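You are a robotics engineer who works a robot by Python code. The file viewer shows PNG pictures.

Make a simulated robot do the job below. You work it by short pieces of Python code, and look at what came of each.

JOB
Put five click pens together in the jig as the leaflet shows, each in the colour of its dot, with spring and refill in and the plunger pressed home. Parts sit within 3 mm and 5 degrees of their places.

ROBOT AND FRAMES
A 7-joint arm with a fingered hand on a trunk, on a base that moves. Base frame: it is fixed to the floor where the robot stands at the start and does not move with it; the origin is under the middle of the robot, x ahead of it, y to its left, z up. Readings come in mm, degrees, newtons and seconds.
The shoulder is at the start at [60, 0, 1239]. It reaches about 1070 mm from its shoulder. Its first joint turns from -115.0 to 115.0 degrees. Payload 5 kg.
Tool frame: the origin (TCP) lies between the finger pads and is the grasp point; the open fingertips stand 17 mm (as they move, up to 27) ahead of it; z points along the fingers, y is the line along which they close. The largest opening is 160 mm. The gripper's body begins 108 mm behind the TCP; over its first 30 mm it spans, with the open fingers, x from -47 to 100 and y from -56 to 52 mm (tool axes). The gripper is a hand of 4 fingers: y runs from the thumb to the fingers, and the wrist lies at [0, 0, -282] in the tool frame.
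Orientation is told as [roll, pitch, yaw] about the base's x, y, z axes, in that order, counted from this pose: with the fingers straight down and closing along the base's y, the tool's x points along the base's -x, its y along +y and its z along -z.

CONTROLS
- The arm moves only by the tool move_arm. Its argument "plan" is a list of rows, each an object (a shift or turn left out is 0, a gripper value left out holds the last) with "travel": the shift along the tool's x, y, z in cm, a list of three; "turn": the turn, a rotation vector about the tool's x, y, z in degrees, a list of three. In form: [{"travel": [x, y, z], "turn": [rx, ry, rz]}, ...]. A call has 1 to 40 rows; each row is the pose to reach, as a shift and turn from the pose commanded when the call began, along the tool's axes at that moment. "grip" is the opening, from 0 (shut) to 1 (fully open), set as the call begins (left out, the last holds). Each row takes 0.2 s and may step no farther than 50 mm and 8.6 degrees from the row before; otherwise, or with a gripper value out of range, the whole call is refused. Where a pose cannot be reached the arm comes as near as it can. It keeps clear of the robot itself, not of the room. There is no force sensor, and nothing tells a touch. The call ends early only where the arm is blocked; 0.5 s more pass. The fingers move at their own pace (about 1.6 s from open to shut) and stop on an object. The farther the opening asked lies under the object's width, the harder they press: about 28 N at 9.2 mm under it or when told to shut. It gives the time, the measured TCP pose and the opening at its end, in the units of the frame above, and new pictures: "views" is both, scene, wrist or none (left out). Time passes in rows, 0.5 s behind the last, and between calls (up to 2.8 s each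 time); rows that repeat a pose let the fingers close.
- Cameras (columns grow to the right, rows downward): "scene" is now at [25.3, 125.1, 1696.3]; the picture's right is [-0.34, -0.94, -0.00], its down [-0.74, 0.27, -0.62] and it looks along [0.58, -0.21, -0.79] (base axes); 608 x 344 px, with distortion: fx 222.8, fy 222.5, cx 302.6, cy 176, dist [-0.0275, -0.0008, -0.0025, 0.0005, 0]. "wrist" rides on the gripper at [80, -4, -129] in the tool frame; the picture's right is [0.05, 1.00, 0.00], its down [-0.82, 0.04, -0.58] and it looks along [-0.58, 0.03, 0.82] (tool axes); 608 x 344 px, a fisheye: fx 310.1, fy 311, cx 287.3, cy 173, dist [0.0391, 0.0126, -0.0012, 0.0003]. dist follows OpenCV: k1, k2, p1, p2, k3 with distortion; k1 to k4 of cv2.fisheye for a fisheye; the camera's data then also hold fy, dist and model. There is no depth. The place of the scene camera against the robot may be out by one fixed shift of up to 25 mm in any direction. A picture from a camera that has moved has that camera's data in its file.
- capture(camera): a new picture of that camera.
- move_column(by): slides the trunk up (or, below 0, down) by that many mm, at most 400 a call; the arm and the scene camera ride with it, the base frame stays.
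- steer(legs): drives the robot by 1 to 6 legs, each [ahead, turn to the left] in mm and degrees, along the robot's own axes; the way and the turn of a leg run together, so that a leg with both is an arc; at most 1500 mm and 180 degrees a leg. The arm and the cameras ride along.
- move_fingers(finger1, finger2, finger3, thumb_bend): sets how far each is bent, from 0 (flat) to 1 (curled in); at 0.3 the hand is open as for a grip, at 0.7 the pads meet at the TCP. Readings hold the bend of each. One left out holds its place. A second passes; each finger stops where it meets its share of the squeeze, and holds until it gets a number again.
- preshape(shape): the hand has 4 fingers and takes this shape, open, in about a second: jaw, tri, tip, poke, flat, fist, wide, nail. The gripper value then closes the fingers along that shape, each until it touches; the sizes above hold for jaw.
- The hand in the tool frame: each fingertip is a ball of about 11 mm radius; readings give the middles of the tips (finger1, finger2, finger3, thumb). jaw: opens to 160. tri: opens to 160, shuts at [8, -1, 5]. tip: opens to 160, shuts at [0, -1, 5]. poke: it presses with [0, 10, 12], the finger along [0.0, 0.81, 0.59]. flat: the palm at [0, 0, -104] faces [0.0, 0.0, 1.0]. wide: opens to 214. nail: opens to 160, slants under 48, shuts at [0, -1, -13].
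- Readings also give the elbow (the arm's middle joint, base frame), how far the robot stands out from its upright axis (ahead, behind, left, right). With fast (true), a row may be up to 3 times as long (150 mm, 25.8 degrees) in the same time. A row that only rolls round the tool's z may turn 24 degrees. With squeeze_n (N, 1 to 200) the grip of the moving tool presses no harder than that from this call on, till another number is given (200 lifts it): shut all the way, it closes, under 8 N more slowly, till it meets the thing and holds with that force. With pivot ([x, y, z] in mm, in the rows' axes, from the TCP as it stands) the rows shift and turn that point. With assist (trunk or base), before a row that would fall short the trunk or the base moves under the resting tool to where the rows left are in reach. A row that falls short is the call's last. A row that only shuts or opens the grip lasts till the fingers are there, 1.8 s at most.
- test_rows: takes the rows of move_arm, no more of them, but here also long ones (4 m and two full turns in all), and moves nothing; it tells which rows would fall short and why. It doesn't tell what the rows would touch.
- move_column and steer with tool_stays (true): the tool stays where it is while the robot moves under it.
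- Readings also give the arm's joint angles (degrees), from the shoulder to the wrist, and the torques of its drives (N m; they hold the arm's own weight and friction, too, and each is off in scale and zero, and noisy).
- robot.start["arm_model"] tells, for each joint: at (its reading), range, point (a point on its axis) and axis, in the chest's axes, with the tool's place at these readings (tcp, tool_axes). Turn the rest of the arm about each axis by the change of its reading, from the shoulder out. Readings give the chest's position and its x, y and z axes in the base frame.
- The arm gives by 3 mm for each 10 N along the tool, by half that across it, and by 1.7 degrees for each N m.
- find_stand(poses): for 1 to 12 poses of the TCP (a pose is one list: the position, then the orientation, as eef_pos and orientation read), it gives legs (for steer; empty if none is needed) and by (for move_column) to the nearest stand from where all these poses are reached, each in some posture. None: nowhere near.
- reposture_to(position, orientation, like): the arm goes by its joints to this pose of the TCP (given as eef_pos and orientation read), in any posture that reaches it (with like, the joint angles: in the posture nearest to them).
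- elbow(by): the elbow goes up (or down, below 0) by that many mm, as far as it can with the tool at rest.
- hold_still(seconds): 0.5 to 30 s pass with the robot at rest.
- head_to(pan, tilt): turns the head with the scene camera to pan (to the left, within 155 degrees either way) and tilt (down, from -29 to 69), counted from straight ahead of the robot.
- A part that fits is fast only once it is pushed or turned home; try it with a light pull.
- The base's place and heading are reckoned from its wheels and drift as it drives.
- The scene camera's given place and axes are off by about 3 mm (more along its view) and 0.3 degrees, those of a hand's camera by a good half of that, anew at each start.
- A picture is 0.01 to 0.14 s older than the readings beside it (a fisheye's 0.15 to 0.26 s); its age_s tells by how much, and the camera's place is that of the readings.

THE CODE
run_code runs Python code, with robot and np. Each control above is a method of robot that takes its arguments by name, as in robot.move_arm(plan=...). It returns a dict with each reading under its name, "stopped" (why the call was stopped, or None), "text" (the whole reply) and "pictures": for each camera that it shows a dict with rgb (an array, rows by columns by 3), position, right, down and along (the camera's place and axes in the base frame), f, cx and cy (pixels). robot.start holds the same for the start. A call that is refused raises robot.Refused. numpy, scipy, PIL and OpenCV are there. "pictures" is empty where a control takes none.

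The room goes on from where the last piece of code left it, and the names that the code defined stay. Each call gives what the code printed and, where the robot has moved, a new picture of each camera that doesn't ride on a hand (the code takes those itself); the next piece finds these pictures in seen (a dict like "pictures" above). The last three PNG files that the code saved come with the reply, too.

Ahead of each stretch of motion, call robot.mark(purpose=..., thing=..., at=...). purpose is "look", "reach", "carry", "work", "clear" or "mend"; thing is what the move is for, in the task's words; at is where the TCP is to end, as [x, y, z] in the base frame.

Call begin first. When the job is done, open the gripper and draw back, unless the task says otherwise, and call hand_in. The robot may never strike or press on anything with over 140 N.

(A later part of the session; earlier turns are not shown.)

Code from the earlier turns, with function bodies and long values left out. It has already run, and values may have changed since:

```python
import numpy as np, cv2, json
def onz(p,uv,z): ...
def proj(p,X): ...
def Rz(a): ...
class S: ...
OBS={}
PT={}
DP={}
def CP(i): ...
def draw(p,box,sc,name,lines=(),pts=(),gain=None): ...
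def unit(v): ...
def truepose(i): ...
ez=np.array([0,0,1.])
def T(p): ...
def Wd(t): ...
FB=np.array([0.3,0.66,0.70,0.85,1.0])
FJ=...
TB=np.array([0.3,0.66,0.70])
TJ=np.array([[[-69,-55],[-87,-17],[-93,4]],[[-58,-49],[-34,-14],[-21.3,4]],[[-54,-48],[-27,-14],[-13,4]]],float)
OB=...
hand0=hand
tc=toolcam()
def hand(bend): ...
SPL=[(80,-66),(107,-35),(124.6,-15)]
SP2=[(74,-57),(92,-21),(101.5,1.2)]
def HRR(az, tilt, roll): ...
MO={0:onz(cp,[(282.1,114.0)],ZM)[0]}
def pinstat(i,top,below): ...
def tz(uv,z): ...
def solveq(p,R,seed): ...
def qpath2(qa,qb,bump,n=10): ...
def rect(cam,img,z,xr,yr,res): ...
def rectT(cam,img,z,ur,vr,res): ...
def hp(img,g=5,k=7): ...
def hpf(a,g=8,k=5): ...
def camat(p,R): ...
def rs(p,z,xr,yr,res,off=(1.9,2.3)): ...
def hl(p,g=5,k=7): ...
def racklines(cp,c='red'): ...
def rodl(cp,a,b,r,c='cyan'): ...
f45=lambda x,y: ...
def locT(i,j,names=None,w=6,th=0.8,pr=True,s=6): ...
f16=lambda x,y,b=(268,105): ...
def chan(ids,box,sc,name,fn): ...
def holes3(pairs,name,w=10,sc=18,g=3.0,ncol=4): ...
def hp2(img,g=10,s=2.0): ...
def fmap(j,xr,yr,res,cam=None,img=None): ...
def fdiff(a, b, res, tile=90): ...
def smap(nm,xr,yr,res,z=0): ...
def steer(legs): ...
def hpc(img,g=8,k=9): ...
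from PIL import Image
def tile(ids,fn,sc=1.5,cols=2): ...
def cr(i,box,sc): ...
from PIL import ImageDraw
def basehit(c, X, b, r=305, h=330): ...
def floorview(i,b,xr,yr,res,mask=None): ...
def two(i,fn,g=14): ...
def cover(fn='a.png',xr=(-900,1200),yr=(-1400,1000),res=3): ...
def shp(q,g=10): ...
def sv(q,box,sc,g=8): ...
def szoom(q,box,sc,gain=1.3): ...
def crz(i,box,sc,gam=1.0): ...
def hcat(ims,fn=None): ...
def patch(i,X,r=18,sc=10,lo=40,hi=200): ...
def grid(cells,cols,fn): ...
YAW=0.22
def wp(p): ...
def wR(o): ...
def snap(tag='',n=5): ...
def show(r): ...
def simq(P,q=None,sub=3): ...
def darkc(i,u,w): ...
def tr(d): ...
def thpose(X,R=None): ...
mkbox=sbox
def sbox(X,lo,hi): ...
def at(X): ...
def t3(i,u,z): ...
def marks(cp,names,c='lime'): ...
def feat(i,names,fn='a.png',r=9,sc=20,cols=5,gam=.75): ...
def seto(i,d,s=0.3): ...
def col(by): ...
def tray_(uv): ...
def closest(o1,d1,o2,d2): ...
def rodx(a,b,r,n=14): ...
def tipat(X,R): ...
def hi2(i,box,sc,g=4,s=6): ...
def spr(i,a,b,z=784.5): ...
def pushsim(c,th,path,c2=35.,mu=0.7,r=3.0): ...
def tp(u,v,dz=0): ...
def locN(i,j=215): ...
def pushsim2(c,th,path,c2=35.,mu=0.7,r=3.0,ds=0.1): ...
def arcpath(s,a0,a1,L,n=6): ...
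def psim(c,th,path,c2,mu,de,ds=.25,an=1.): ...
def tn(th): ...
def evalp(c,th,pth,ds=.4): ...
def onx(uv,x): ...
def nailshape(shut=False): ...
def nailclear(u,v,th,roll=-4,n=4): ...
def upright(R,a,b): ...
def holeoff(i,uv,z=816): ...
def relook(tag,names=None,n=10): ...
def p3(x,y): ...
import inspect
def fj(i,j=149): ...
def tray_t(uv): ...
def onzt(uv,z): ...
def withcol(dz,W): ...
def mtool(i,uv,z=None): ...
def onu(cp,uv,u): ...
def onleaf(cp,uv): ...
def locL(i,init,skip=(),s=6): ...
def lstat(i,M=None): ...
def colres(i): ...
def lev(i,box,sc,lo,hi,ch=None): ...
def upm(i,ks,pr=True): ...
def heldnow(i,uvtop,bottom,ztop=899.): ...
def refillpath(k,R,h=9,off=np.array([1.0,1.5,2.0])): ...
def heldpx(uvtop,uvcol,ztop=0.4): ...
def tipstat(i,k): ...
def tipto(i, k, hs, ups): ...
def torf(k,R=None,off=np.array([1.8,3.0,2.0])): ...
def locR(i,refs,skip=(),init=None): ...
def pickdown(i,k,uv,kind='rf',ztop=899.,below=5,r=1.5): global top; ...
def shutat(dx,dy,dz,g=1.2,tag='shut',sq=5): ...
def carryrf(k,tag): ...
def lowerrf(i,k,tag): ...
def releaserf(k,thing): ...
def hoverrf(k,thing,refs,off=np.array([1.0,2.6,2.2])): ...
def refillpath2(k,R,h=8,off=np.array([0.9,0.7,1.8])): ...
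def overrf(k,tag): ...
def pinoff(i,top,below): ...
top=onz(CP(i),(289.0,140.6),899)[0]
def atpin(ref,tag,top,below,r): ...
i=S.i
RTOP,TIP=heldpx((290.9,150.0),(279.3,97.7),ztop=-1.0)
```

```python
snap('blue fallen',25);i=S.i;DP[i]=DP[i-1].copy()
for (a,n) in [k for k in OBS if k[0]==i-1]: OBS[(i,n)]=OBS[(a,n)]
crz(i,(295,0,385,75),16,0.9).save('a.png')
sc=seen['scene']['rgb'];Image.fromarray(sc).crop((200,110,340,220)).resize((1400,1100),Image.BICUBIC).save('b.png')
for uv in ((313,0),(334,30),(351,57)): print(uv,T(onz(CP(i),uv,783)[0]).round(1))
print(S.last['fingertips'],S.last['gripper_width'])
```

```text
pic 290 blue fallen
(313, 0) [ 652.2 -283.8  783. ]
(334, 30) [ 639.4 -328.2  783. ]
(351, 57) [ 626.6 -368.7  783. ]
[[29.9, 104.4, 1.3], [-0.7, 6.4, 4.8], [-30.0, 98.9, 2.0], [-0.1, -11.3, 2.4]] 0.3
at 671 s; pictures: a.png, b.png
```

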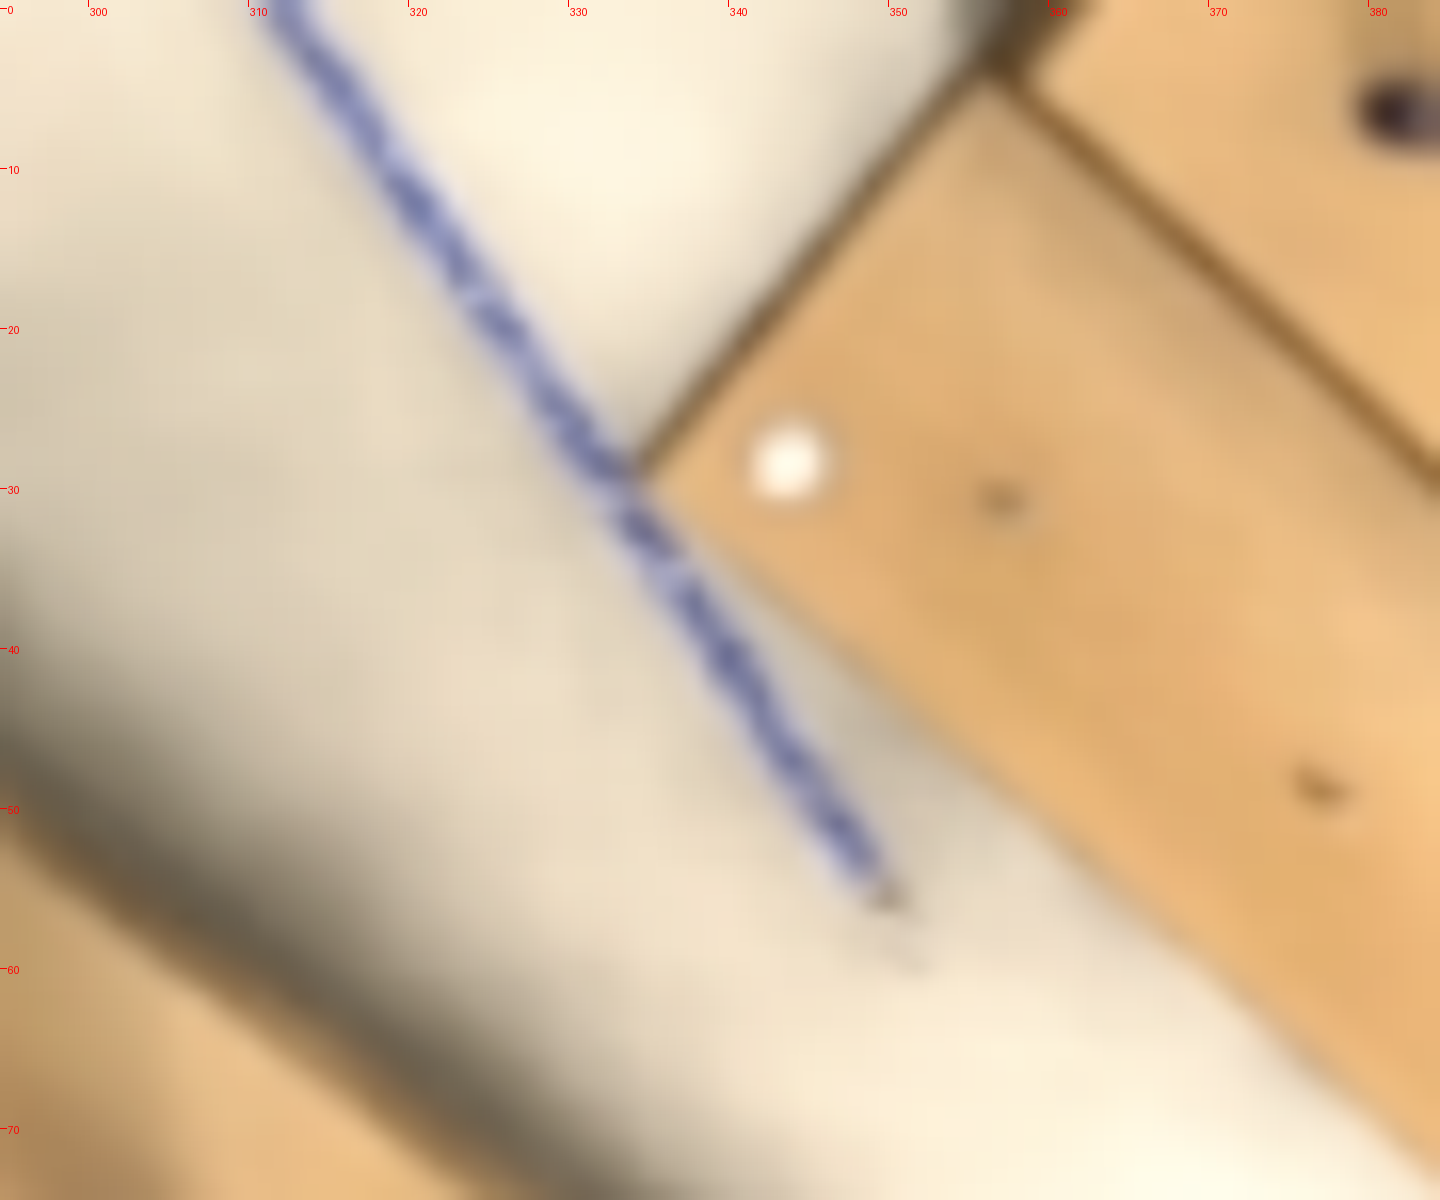

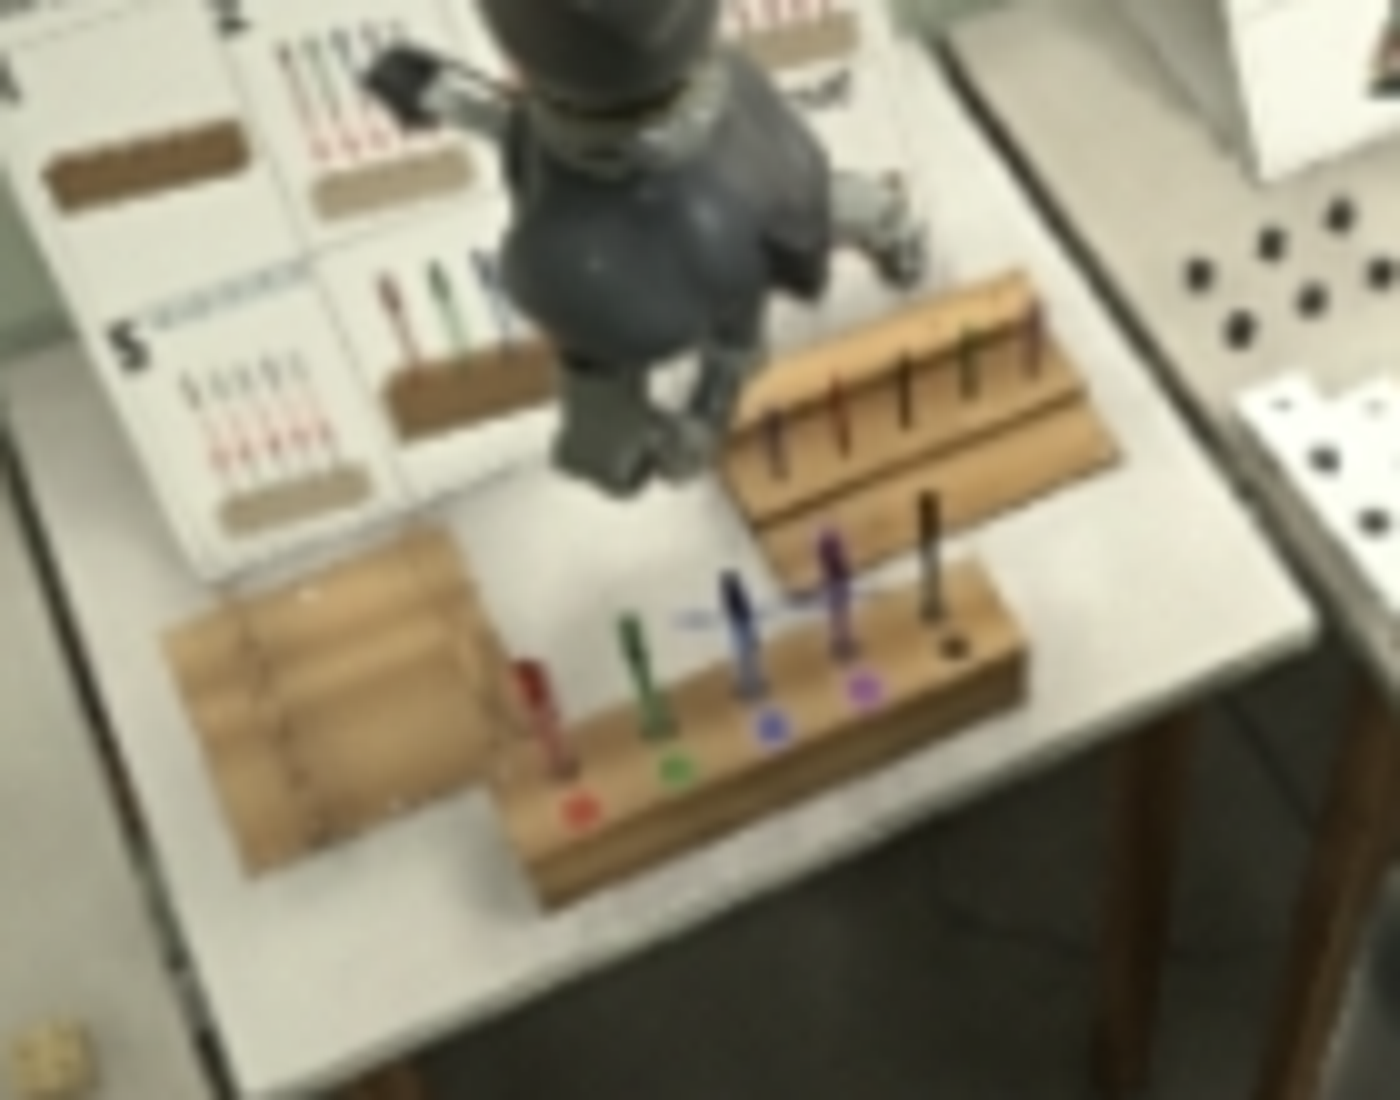

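```python
i=290
A=T(onz(CP(i),(350.3,56.5),783)[0]);B=T(onz(CP(i),(312.6,0),783)[0]);dr=unit(B-A);print(A.round(1),dr.round(3),(A+108*dr).round(1),np.degrees(np.arctan2(dr[1],dr[0])))
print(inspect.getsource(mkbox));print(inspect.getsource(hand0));print(SPL,SP2)
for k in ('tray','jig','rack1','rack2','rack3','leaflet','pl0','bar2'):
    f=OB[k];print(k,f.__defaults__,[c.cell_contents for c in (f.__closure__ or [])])
for k in (148,162): print(k,np.round(truepose(k)[1],2).tolist())
for k in (160,161): crz(k,(0,0,608,344),2,0.9).save('%s.png'%('a' if k==160 else 'b'))
```

```text
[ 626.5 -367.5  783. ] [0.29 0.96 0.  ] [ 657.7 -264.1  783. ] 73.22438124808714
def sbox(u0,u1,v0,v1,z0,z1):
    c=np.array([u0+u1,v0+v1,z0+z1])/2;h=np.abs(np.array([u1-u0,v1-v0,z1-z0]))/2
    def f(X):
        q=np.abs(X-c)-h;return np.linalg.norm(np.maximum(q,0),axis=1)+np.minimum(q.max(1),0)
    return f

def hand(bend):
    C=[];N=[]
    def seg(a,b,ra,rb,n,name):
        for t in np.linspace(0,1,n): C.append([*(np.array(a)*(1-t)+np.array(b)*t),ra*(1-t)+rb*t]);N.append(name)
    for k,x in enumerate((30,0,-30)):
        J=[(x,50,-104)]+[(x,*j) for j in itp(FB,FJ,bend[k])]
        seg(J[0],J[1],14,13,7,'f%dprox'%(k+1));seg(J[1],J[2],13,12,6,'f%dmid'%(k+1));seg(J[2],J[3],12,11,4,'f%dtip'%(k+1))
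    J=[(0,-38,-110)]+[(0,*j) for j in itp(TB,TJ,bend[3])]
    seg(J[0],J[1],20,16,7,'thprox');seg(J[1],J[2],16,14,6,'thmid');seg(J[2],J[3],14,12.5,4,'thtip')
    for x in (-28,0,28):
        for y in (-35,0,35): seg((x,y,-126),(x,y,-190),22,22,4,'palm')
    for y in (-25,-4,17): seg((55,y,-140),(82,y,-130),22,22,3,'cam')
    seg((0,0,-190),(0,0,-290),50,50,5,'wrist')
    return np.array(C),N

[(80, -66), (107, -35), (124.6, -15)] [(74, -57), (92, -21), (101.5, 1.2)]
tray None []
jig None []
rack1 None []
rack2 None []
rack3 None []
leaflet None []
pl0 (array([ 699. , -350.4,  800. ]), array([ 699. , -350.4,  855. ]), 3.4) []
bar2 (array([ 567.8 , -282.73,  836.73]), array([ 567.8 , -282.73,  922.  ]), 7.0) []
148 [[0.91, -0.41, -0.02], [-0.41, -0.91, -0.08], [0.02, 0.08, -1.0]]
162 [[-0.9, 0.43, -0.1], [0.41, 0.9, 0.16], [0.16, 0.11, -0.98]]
at 671 s; pictures: a.png, b.png
```

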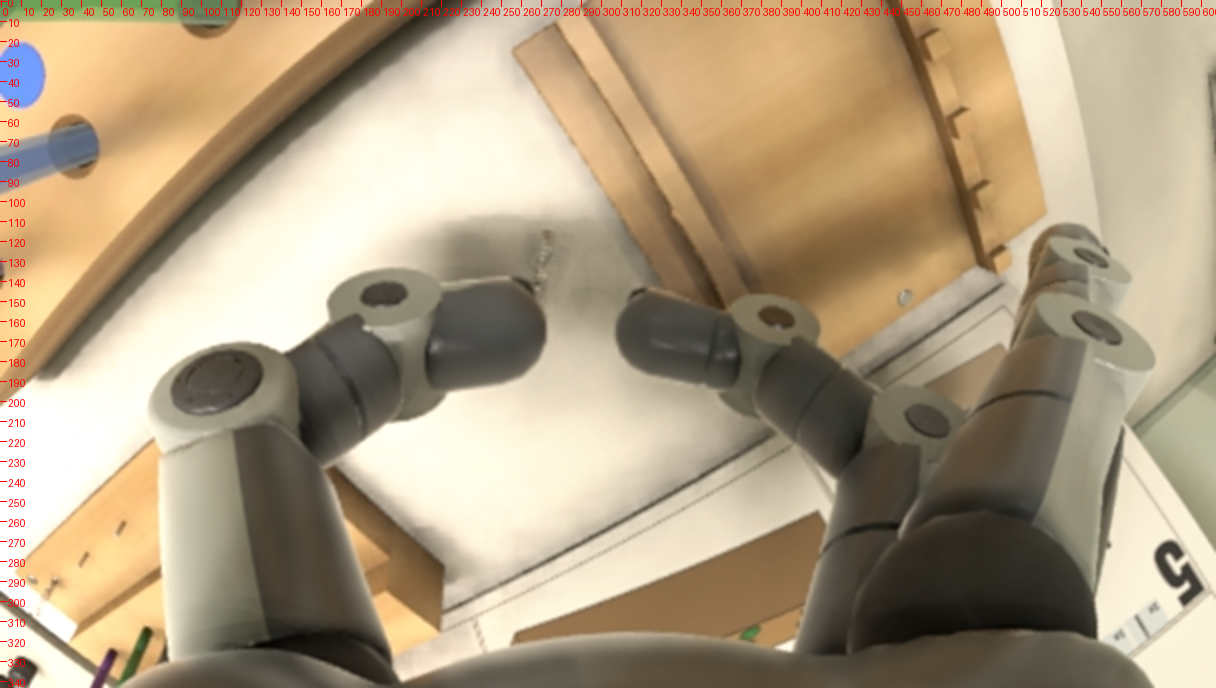

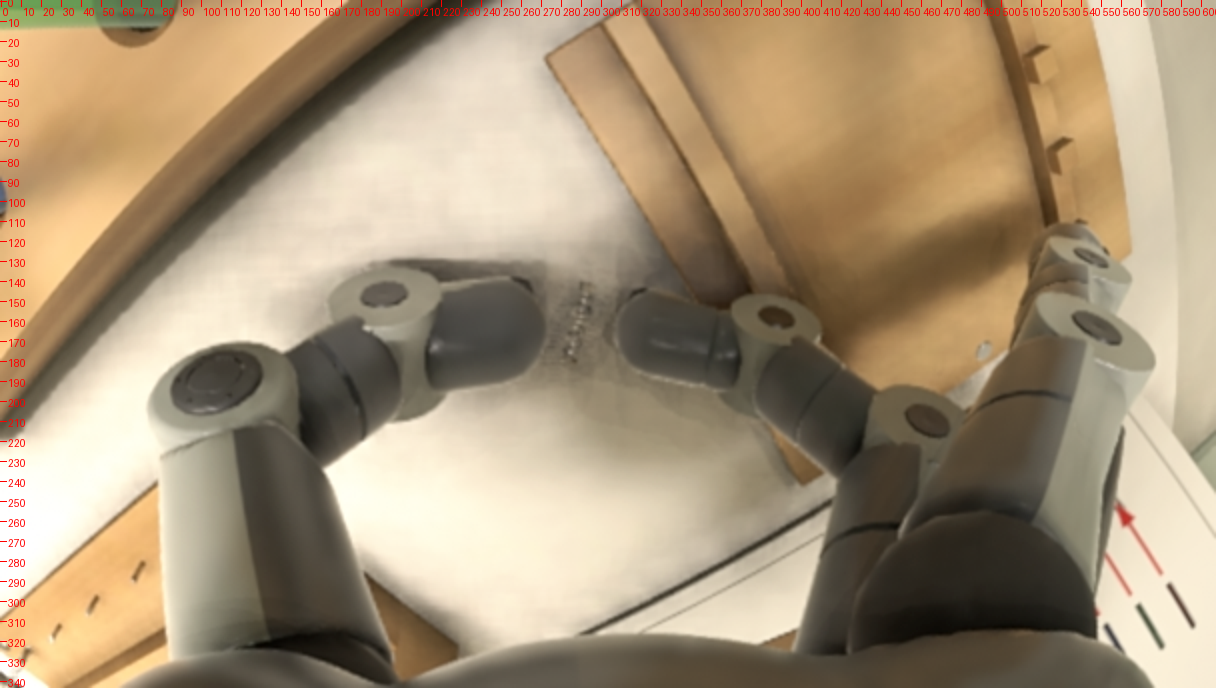

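```python
def probe(f,c):
    c=np.array(c,float);o=[]
    for a in range(3):
        for s in (-1,1):
            X=c.copy();X[a]+=s*1000;o.append(round(float(X[a]-s*f(X[None])[0]),1))
    return o
for k,c in (('tray',(690,-120,785)),('jig',(560,-280,800)),('rack1',(660,-420,784)),('rack2',(700,-420,790)),('rack3',(740,-420,790))): print(k,probe(OB[k],c))
print([ (z,round(float(OB['leaflet'](np.array([[700,-300,z]]))[0]),1)) for z in (785,800,850,900)])
print([n for n in PT if n[0] in 'tT'],{n:T(PT[n]).round(1).tolist() for n in PT if n[0] in 'tT'})
crz(160,(230,0,530,260),6,0.9).save('a.png')
crz(259,(170,0,608,200),4,0.9).save('b.png')
```

```text
tray [614.5, 764.0, -193.0, -44.0, 781.0, 784.4]
jig [534.3, 590.2, -409.0, -157.0, 781.0, 836.7]
rack1 [641.0, 764.0, -520.0, -327.0, 781.0, 787.5]
rack2 [681.5, 764.0, -520.0, -327.0, 781.0, 801.0]
rack3 [722.0, 764.0, -520.0, -327.0, 781.0, 815.5]
[(785, 67.8), (800, 75.3), (850, 100.3), (900, 125.3)]
['trayBL', 'trayBR', 'trayFR', 'trayFL', 'tscrewF', 'tscrewB', 'tealFL'] {'trayBL': [764.2, -43.0, 783.9], 'trayBR': [763.5, -192.6, 783.8], 'trayFR': [614.9, -192.8, 783.9], 'trayFL': [614.9, -44.0, 783.9], 'tscrewF': [621.3, -117.5, 784.6], 'tscrewB': [757.2, -117.6, 784.6], 'tealFL': [444.7, -787.1, 803.0]}
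at 671 s; pictures: a.png, b.png
```

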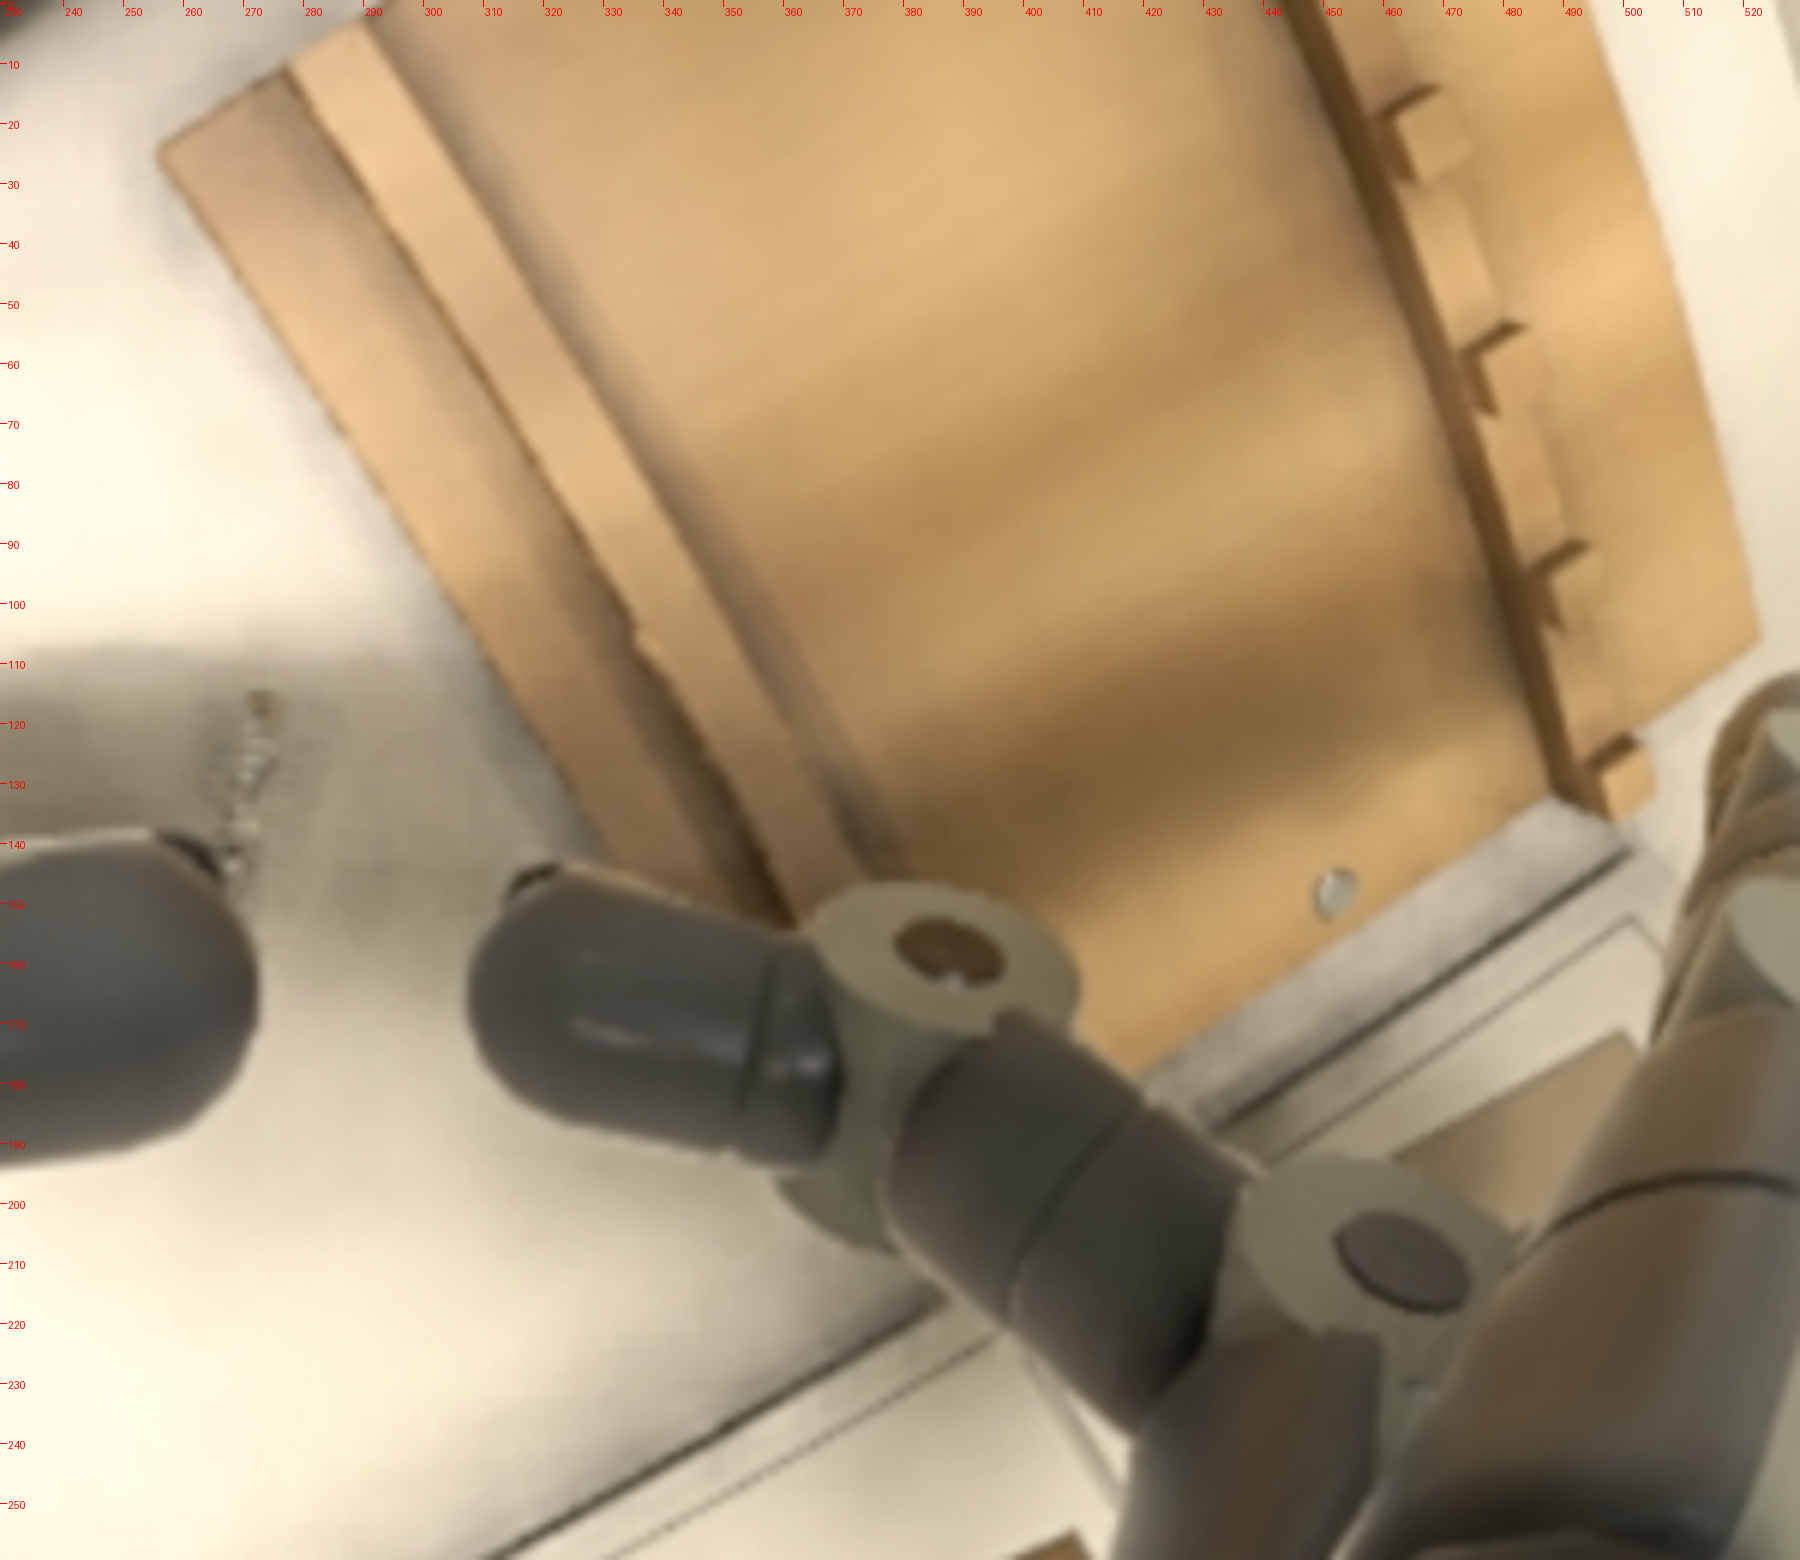

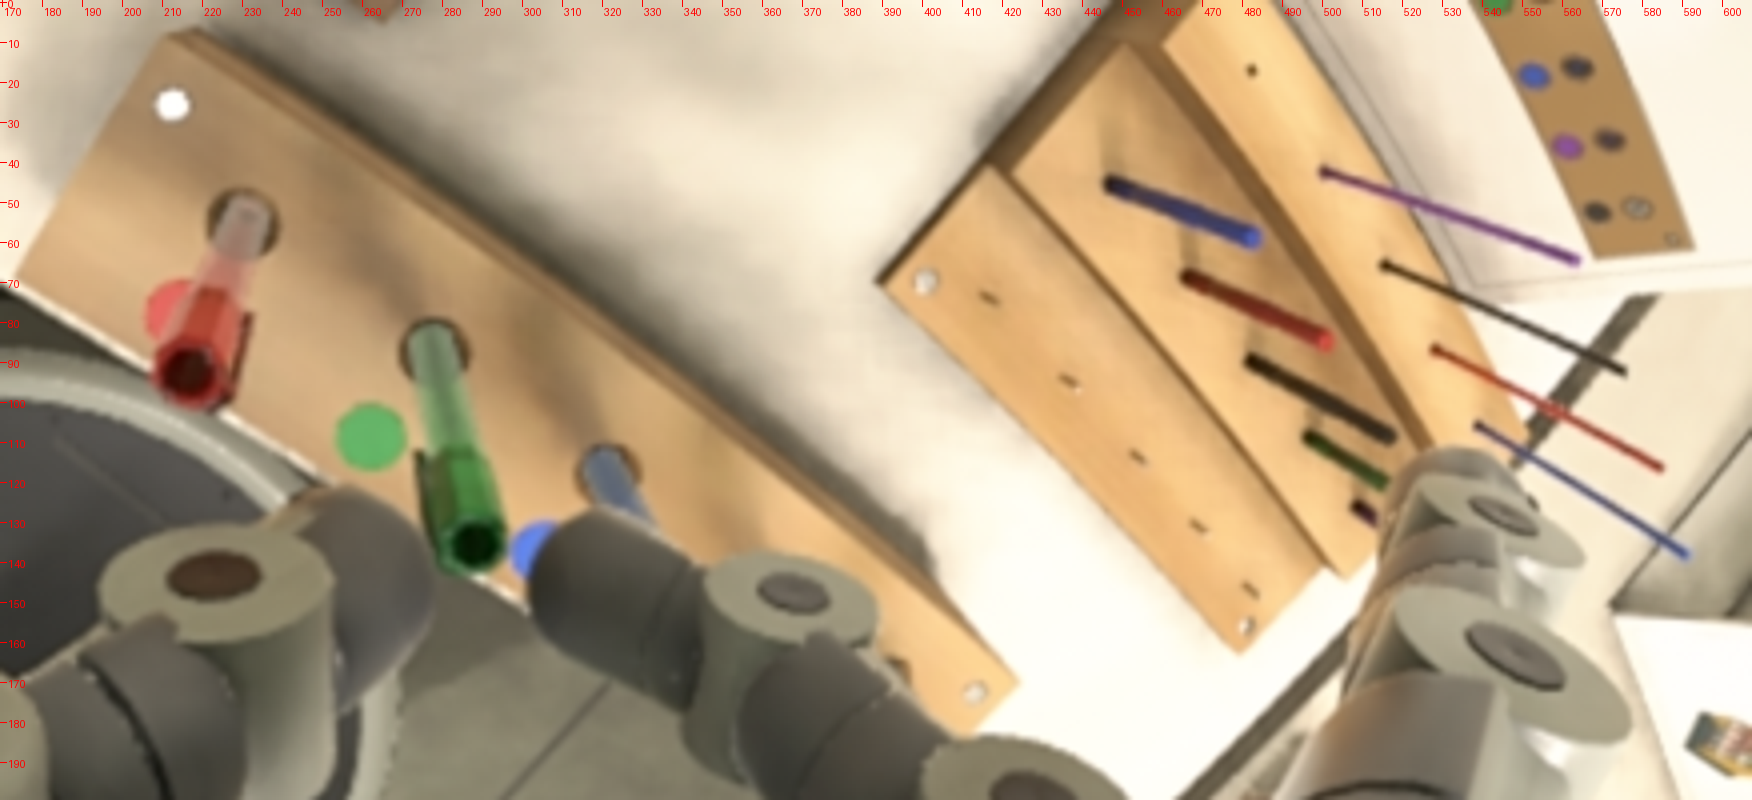

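```python
c=CP(160)
print([T(onu(c,uv,614.9)).round(1) for uv in ((255.5,25),(277.5,11),(290,3))])
print([T(onu(c,uv,763.8)).round(1) for uv in ((487.5,132),(498,137),(505,131),(522.5,106))])
c=CP(259);print([T(onu(c,uv,658)).round(1) for uv in ((413.5,72.5),(419,75.5))],T(onz(c,(413.5,72.5),787.5)[0]))
```

```text
[array([ 614.9, -209.4, 1526.9]), array([ 614.9,  -75.1, -218.5]), array([  614.9,   124. , -1189. ])]
[array([763.8, -84.1, 783.8]), array([763.8, -83.4, 795.7]), array([763.8, -75.2, 794.8]), array([763.8, -43.4, 783.2])]
[array([ 658. , -359.7,  770.1]), array([ 658. , -359.1,  784.2])] [ 655.6  -349.76  787.5 ]
at 671 s; pictures: none, as the robot has not moved
```

```python
print(T(onz(CP(160),(277.5,11),791)[0]),T(onz(CP(160),(290,3),791)[0]))
OB['rib1']=mkbox(614.5,764,-180,-169,781,792);OB['rib2']=mkbox(614.5,764,-85,-74,781,796)
def mkcap(a,b,r):
    a=np.array(a,float);b=np.array(b,float)
    def f(X):
        t=np.clip((X-a)@(b-a)/((b-a)@(b-a)),0,1);return np.linalg.norm(X-a-t[:,None]*(b-a),axis=1)-r
    return f
for k in range(5): OB['peg%d'%k]=mkcap([656.5,-350.2-36.05*k,787],[656.5,-350.2-36.05*k,798],1.2)
NEAR=['jig','tray','rib1','rib2','rack1','rack2','rack3','leaflet']+['pl%d'%k for k in range(5)]+['bar%d'%k for k in range(5)]+['peg%d'%k for k in range(5)]
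def nailw(w):
    d=(w-16)/2
    return {'b':[.3]*4,'f1':SPL,'f3':SPL,'f2':[(64.5+.45*d,-53),(41.2+.8*d,-19.5),(18.7+d,-12.3)],'th':[(-70-.5*d,-51),(-44-.85*d,-17.5),(-20.5-d,-14)]}
def nailpose(u,v,h,roll=-4.5,tilt=0.,dz=0.):
    R=HRR(h+10.3,tilt,roll);return Wd([u,v,781.5+dz])-R@np.array([0,-1.5,0.]),R
def nclear(u,v,h,ws=(16,),roll=-4.5,tilt=0.,n=3,dz=0.):
    p,R=nailpose(u,v,h,roll,tilt,dz);out={}
    for w in ws:
        C,N=hand(nailw(w) if w else nailshape(True));X=T(p+C[:,:3]@R.T)
        for k in NEAR:
            dd=OB[k](X)-C[:,3];j=dd.argmin()
            if k not in out or dd[j]<out[k][0]: out[k]=(round(float(dd[j]),1),k,N[j])
    return sorted(out.values())[:n]
us=np.arange(600,771,5.);vs=np.arange(-340,-194,5.)
U,V=np.meshgrid(us,vs,indexing='ij');G=np.c_[U.ravel(),V.ravel(),np.zeros(U.size)]
C,N=hand(nailw(14));cells=[];FEAS={}
for h in range(-60,300,15):
    p,R=nailpose(0,0,h);X0=T(p+C[:,:3]@R.T);X=(X0[None]+G[:,None]).reshape(-1,3)
    m=np.min([(OB[k](X).reshape(len(G),-1)-C[:,3]).min(1) for k in NEAR],axis=0).reshape(U.shape);FEAS[h]=m
    img=np.zeros(m.shape+(3,),np.uint8);img[m>2]=(0,200,0);img[(m<=2)&(m>-3)]=(200,200,0);img[m<=-3]=(70,0,0)
    im=Image.fromarray(img[::-1,::-1]).resize((len(vs)*10,len(us)*10),Image.NEAREST);d=ImageDraw.Draw(im)
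    f=lambda u,v:((vs[-1]-v)*2+5,(us[-1]-u)*2+5)
    d.line([f(*A[:2]),f(*(A+108*dr)[:2])],fill=(100,150,255),width=3);d.text((3,3),'h %d'%h,fill='white');d.rectangle([0,0,im.width-1,im.height-1],outline='white');cells.append(im)
grid(cells,6,'a.png')
```

```text
[ 614.5  -178.89  791.  ] [ 614.47 -170.88  791.  ]
at 671 s; pictures: a.png
```

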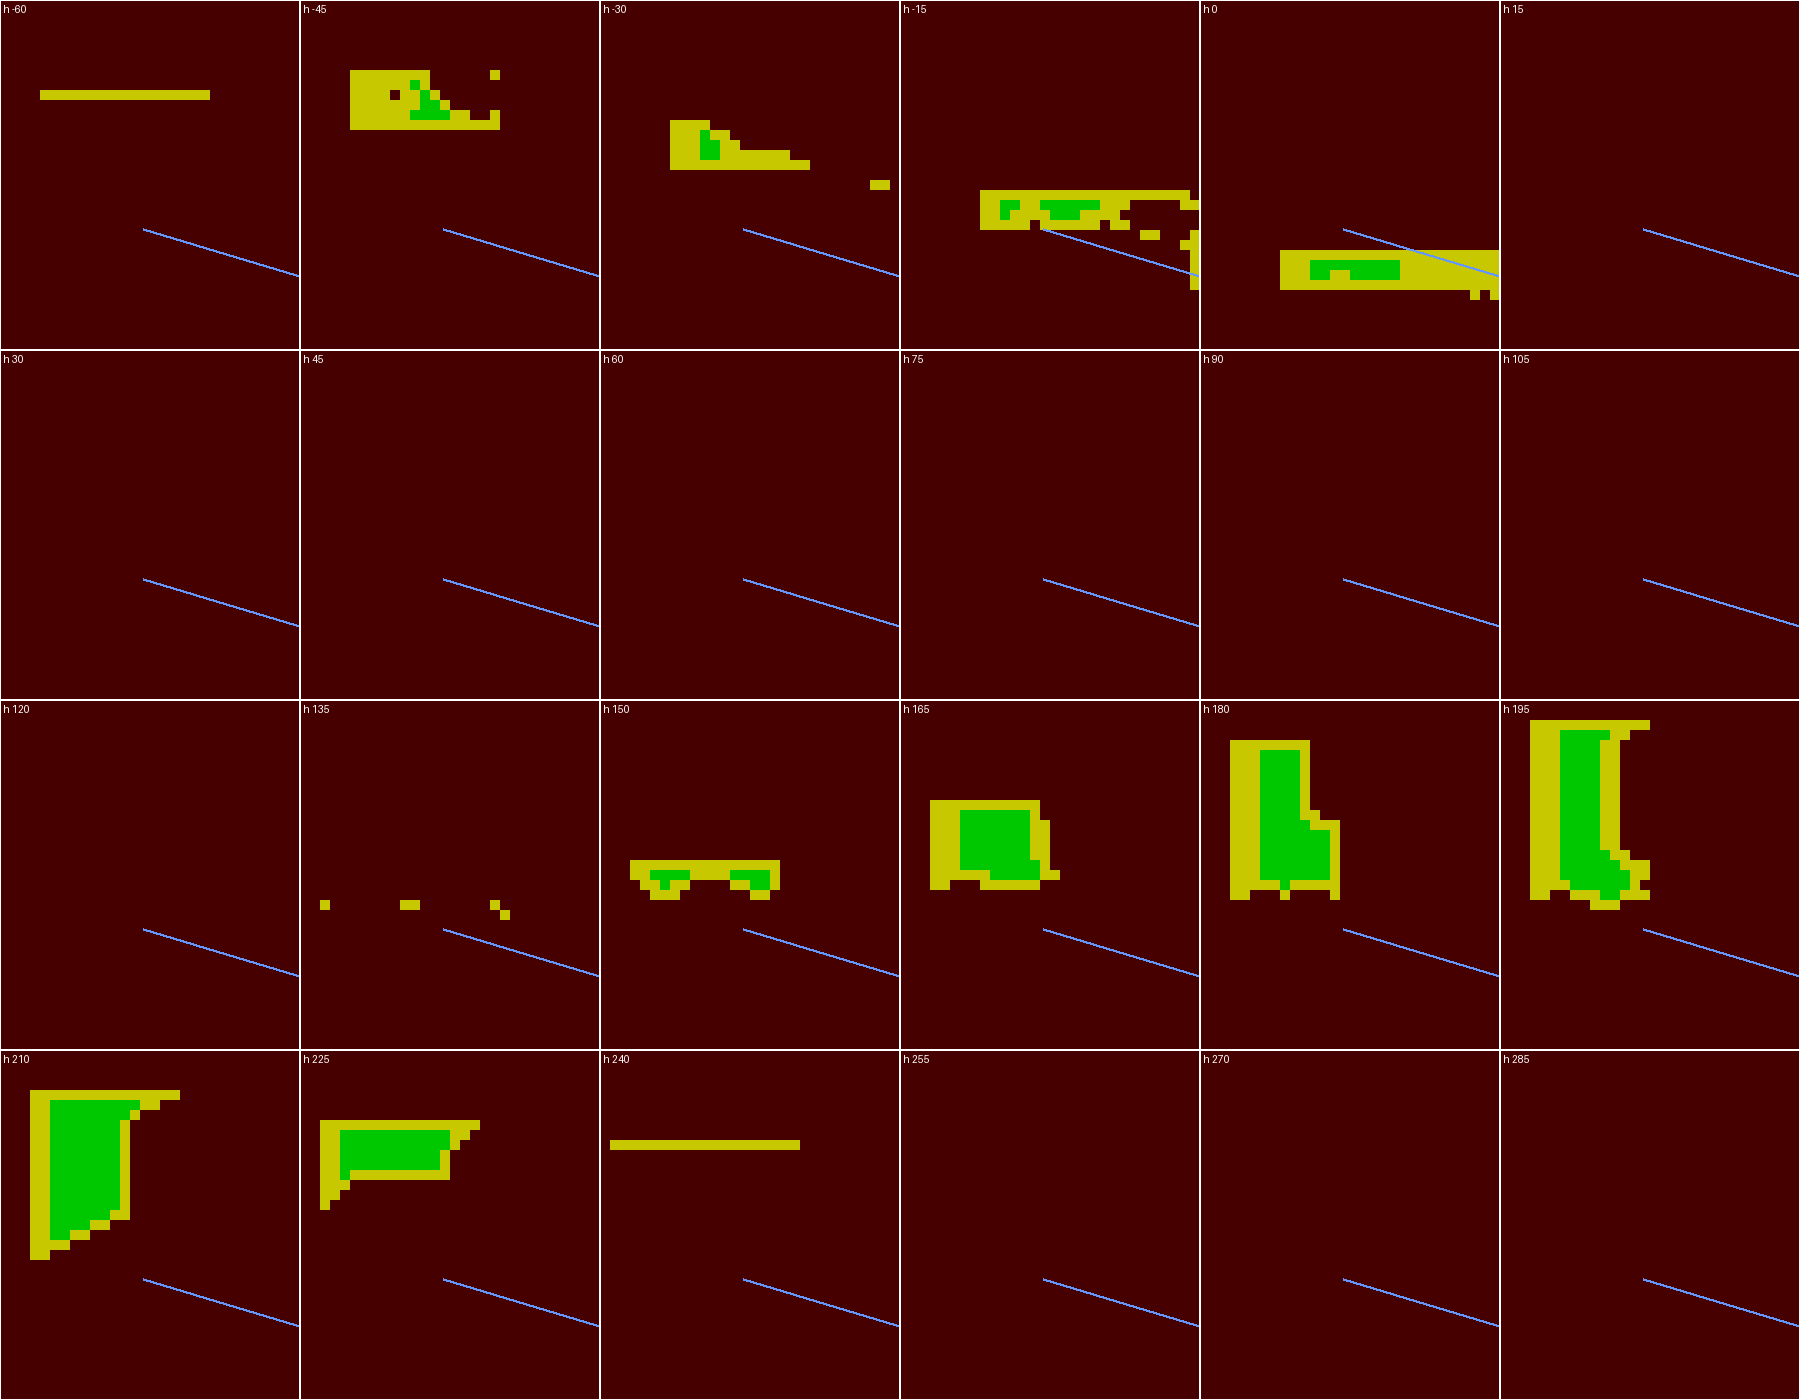

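```python
print(FB,FJ,TB,TJ)
print(S.last['bend'])
print([(k,S.pics[k]['tips']) for k in range(len(S.pics)) if S.pics[k].get('tips') is not None and (S.pics[k]['tips'][0][1]<20)][:6])
```

```text
[0.3  0.66 0.7  0.85 1.  ] [[[ 72.  -56. ]
  [ 86.  -17. ]
  [ 91.    6. ]]

 [[ 54.  -46. ]
  [ 37.   -8. ]
  [ 19.3   6.5]]

 [[ 51.  -46. ]
  [ 30.5  -9. ]
  [ 11.    6. ]]

 [[ 37.  -46. ]
  [  5.  -19. ]
  [-20.  -17. ]]

 [[ 35.  -47. ]
  [ -5.  -36. ]
  [-25.  -52.5]]] [0.3  0.66 0.7 ] [[[-69.  -55. ]
  [-87.  -17. ]
  [-93.    4. ]]

 [[-58.  -49. ]
  [-34.  -14. ]
  [-21.3   4. ]]

 [[-54.  -48. ]
  [-27.  -14. ]
  [-13.    4. ]]]
[0.17, 0.71, 0.23, 0.71]
[(2, [[30.0, 19.2, 6.4], [-1.0, 20.5, 6.0], [-30.1, 20.1, 6.4], [0.1, -33.8, 3.9]]), (3, [[30.0, 19.2, 6.4], [-1.0, 20.5, 6.0], [-30.1, 20.1, 6.4], [0.1, -33.8, 3.9]]), (4, [[30.2, 18.9, 8.0], [0.6, 19.6, 6.8], [-29.9, 19.2, 7.2], [-0.2, -21.7, 3.9]]), (5, [[30.2, 18.9, 8.0], [0.6, 19.6, 6.8], [-29.9, -20.6, -16.7], [-0.2, -21.7, 3.9]]), (6, [[29.7, 17.0, 7.3], [-0.1, 16.9, 7.3], [-29.9, -24.3, -52.1], [-0.3, -18.9, 3.8]]), (7, [[30.4, 15.5, 6.1], [0.2, 15.3, 5.8], [-30.0, -25.1, -52.7], [-0.3, -18.9, 3.8]])]
at 671 s; pictures: none, as the robot has not moved
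```

```python
TH=np.array([0,-93.,4.])
HOPEN={'b':[.3]*4,'f1':SPL,'f3':SPL}
def pclear(p,R,H,n=3,keys=None):
    C,N=hand(H);X=T(p+C[:,:3]@R.T);out=[]
    for k in (keys or NEAR):
        dd=OB[k](X)-C[:,3];j=dd.argmin();out.append((round(float(dd[j]),1),k,N[j]))
    return sorted(out)[:n]
for az in (130,140,150,160):
    for tl in (0,6):
        R=HRR(az,tl,-25)
        print(az,tl,[pclear(Wd(A+s*dr+[0,0,12])-R@TH,R,HOPEN,2) for s in (95,155)])
for dg in (45,60):
  for h in (132,138,144,150):
    for s in (55,70):
        c=A+(dg+s)*dr
        print(dg,h,s,c[:2].round(),[(tl,nclear(c[0],c[1],h,ws=(30,14,0),tilt=tl,n=2)) for tl in (0,5)])
```

```text
130 0 [[(1.7, 'leaflet', 'f3tip'), (27.2, 'bar0', 'cam')], [(-13.3, 'leaflet', 'f3tip'), (15.6, 'tray', 'thtip')]]
130 6 [[(-1.6, 'leaflet', 'f3tip'), (35.9, 'bar1', 'cam')], [(-16.6, 'leaflet', 'f3tip'), (15.6, 'tray', 'thtip')]]
140 0 [[(14.2, 'leaflet', 'f3tip'), (19.3, 'bar0', 'cam')], [(-0.8, 'leaflet', 'f3tip'), (15.6, 'tray', 'thtip')]]
140 6 [[(10.8, 'leaflet', 'f3tip'), (26.1, 'bar1', 'cam')], [(-4.2, 'leaflet', 'f3tip'), (15.6, 'tray', 'thtip')]]
150 0 [[(10.1, 'bar1', 'cam'), (16.9, 'bar0', 'cam')], [(15.6, 'tray', 'thtip'), (16.1, 'leaflet', 'f3tip')]]
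150 6 [[(18.0, 'bar1', 'cam'), (27.6, 'leaflet', 'f3tip')], [(12.6, 'leaflet', 'f3tip'), (15.6, 'tray', 'thtip')]]
160 0 [[(0.7, 'bar1', 'cam'), (19.5, 'bar0', 'cam')], [(15.6, 'tray', 'thtip'), (16.2, 'bar0', 'cam')]]
160 6 [[(12.9, 'bar1', 'cam'), (30.0, 'bar2', 'cam')], [(15.6, 'tray', 'thtip'), (26.3, 'bar0', 'cam')]]
45 132 55 [ 655. -272.] [(0, [(-20.8, 'bar1', 'cam'), (-7.5, 'rib1', 'f1tip')]), (5, [(-12.9, 'bar1', 'cam'), (-4.9, 'rib1', 'f1tip')])]
45 132 70 [ 660. -257.] [(0, [(-7.8, 'bar1', 'cam'), (-2.8, 'jig', 'thprox')]), (5, [(-7.9, 'bar1', 'cam'), (0.0, 'rib1', 'f1tip')])]
45 138 55 [ 655. -272.] [(0, [(-22.2, 'bar1', 'cam'), (-7.3, 'rib1', 'f1tip')]), (5, [(-10.6, 'bar1', 'cam'), (-4.9, 'rib1', 'f1tip')])]
45 138 70 [ 660. -257.] [(0, [(-16.8, 'bar1', 'cam'), (0.1, 'tray', 'f1tip')]), (5, [(-12.3, 'bar1', 'cam'), (-2.5, 'tray', 'f3tip')])]
45 144 55 [ 655. -272.] [(0, [(-15.1, 'bar1', 'cam'), (-3.6, 'rib1', 'f1tip')]), (5, [(-5.7, 'bar1', 'cam'), (-2.5, 'rib1', 'f1tip')])]
45 144 70 [ 660. -257.] [(0, [(-23.3, 'bar1', 'cam'), (-5.7, 'rib1', 'f3tip')]), (5, [(-12.5, 'bar1', 'cam'), (-6.6, 'rib1', 'f3tip')])]
45 150 55 [ 655. -272.] [(0, [(-17.6, 'bar1', 'cam'), (-9.6, 'bar2', 'cam')]), (5, [(-9.8, 'bar2', 'cam'), (-5.9, 'bar1', 'cam')])]
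45 150 70 [ 660. -257.] [(0, [(-19.1, 'bar1', 'cam'), (-7.5, 'rib1', 'f3tip')]), (5, [(-10.1, 'rib1', 'f3tip'), (-8.4, 'bar1', 'cam')])]
60 132 55 [ 660. -257.] [(0, [(-7.8, 'bar1', 'cam'), (-2.8, 'jig', 'thprox')]), (5, [(-7.9, 'bar1', 'cam'), (0.0, 'rib1', 'f1tip')])]
60 132 70 [ 664. -243.] [(0, [(-7.4, 'bar0', 'cam'), (0.1, 'tray', 'f1tip')]), (5, [(-1.4, 'tray', 'f3tip'), (-0.5, 'leaflet', 'f3tip')])]
60 138 55 [ 660. -257.] [(0, [(-16.8, 'bar1', 'cam'), (0.1, 'tray', 'f1tip')]), (5, [(-12.3, 'bar1', 'cam'), (-2.5, 'tray', 'f3tip')])]
60 138 70 [ 664. -243.] [(0, [(-7.5, 'rib1', 'f3tip'), (-2.9, 'bar0', 'cam')]), (5, [(-10.1, 'rib1', 'f3tip'), (-3.1, 'bar1', 'cam')])]
60 144 55 [ 660. -257.] [(0, [(-23.3, 'bar1', 'cam'), (-5.7, 'rib1', 'f3tip')]), (5, [(-12.5, 'bar1', 'cam'), (-6.6, 'rib1', 'f3tip')])]
60 144 70 [ 664. -243.] [(0, [(-11.4, 'bar1', 'cam'), (-7.5, 'rib1', 'f3tip')]), (5, [(-10.1, 'rib1', 'f3tip'), (-8.6, 'bar1', 'cam')])]
60 150 55 [ 660. -257.] [(0, [(-19.1, 'bar1', 'cam'), (-7.5, 'rib1', 'f3tip')]), (5, [(-10.1, 'rib1', 'f3tip'), (-8.4, 'bar1', 'cam')])]
60 150 70 [ 664. -243.] [(0, [(-19.2, 'bar1', 'cam'), (-1.3, 'rib1', 'f3tip')]), (5, [(-10.8, 'bar1', 'cam'), (-3.0, 'rib1', 'f3tip')])]
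at 671 s; pictures: none, as the robot has not moved
```

```python
sp=robot.capture(camera='scene')['pictures']['scene']
ims=[robot.capture(camera='scene')['pictures']['scene']['rgb'] for _ in range(15)];sp['rgb']=np.mean(ims,0).round().astype(np.uint8)
print({k:(np.round(v,3).tolist() if k!='rgb' else None) if not isinstance(v,str) else v for k,v in sp.items()})
p=np.array(S.last['eef_pos']);R=Rz(-YAW)@wR(S.last['orientation'])
def boxl(c,h):
    s=[(-1,-1,-1),(1,-1,-1),(1,1,-1),(-1,1,-1),(-1,-1,-1),(-1,-1,1),(1,-1,1),(1,-1,-1),(1,-1,1),(1,1,1),(1,1,-1),(1,1,1),(-1,1,1),(-1,1,-1),(-1,1,1),(-1,-1,1)]
    return p+(np.array(c)+np.array(s)*h)@R.T
L=[(proj(sp,boxl((85,-4,-134),np.array([15,18,15]))),'red'),(proj(sp,p+np.array([[0,0,0],[0,0,-108],[0,50,-104],[30,104,1]])@R.T),'cyan')]
draw(sp,(225,100,300,170),20,'a.png',lines=L,gain=0.8)
```

```text
{'position': [83.1, -137.0, 1700.3], 'right': [-0.304, -0.953, 0.0], 'down': [-0.808, 0.258, -0.529], 'along': [0.504, -0.161, -0.848], 'f': 222.8, 'cx': 302.6, 'cy': 176.0, 'fy': 222.5, 'dist': [-0.028, -0.001, -0.002, 0.0, 0.0], 'model': 'radial', 'age_s': 0.045, 'rgb': None}
at 671 s; pictures: a.png
```

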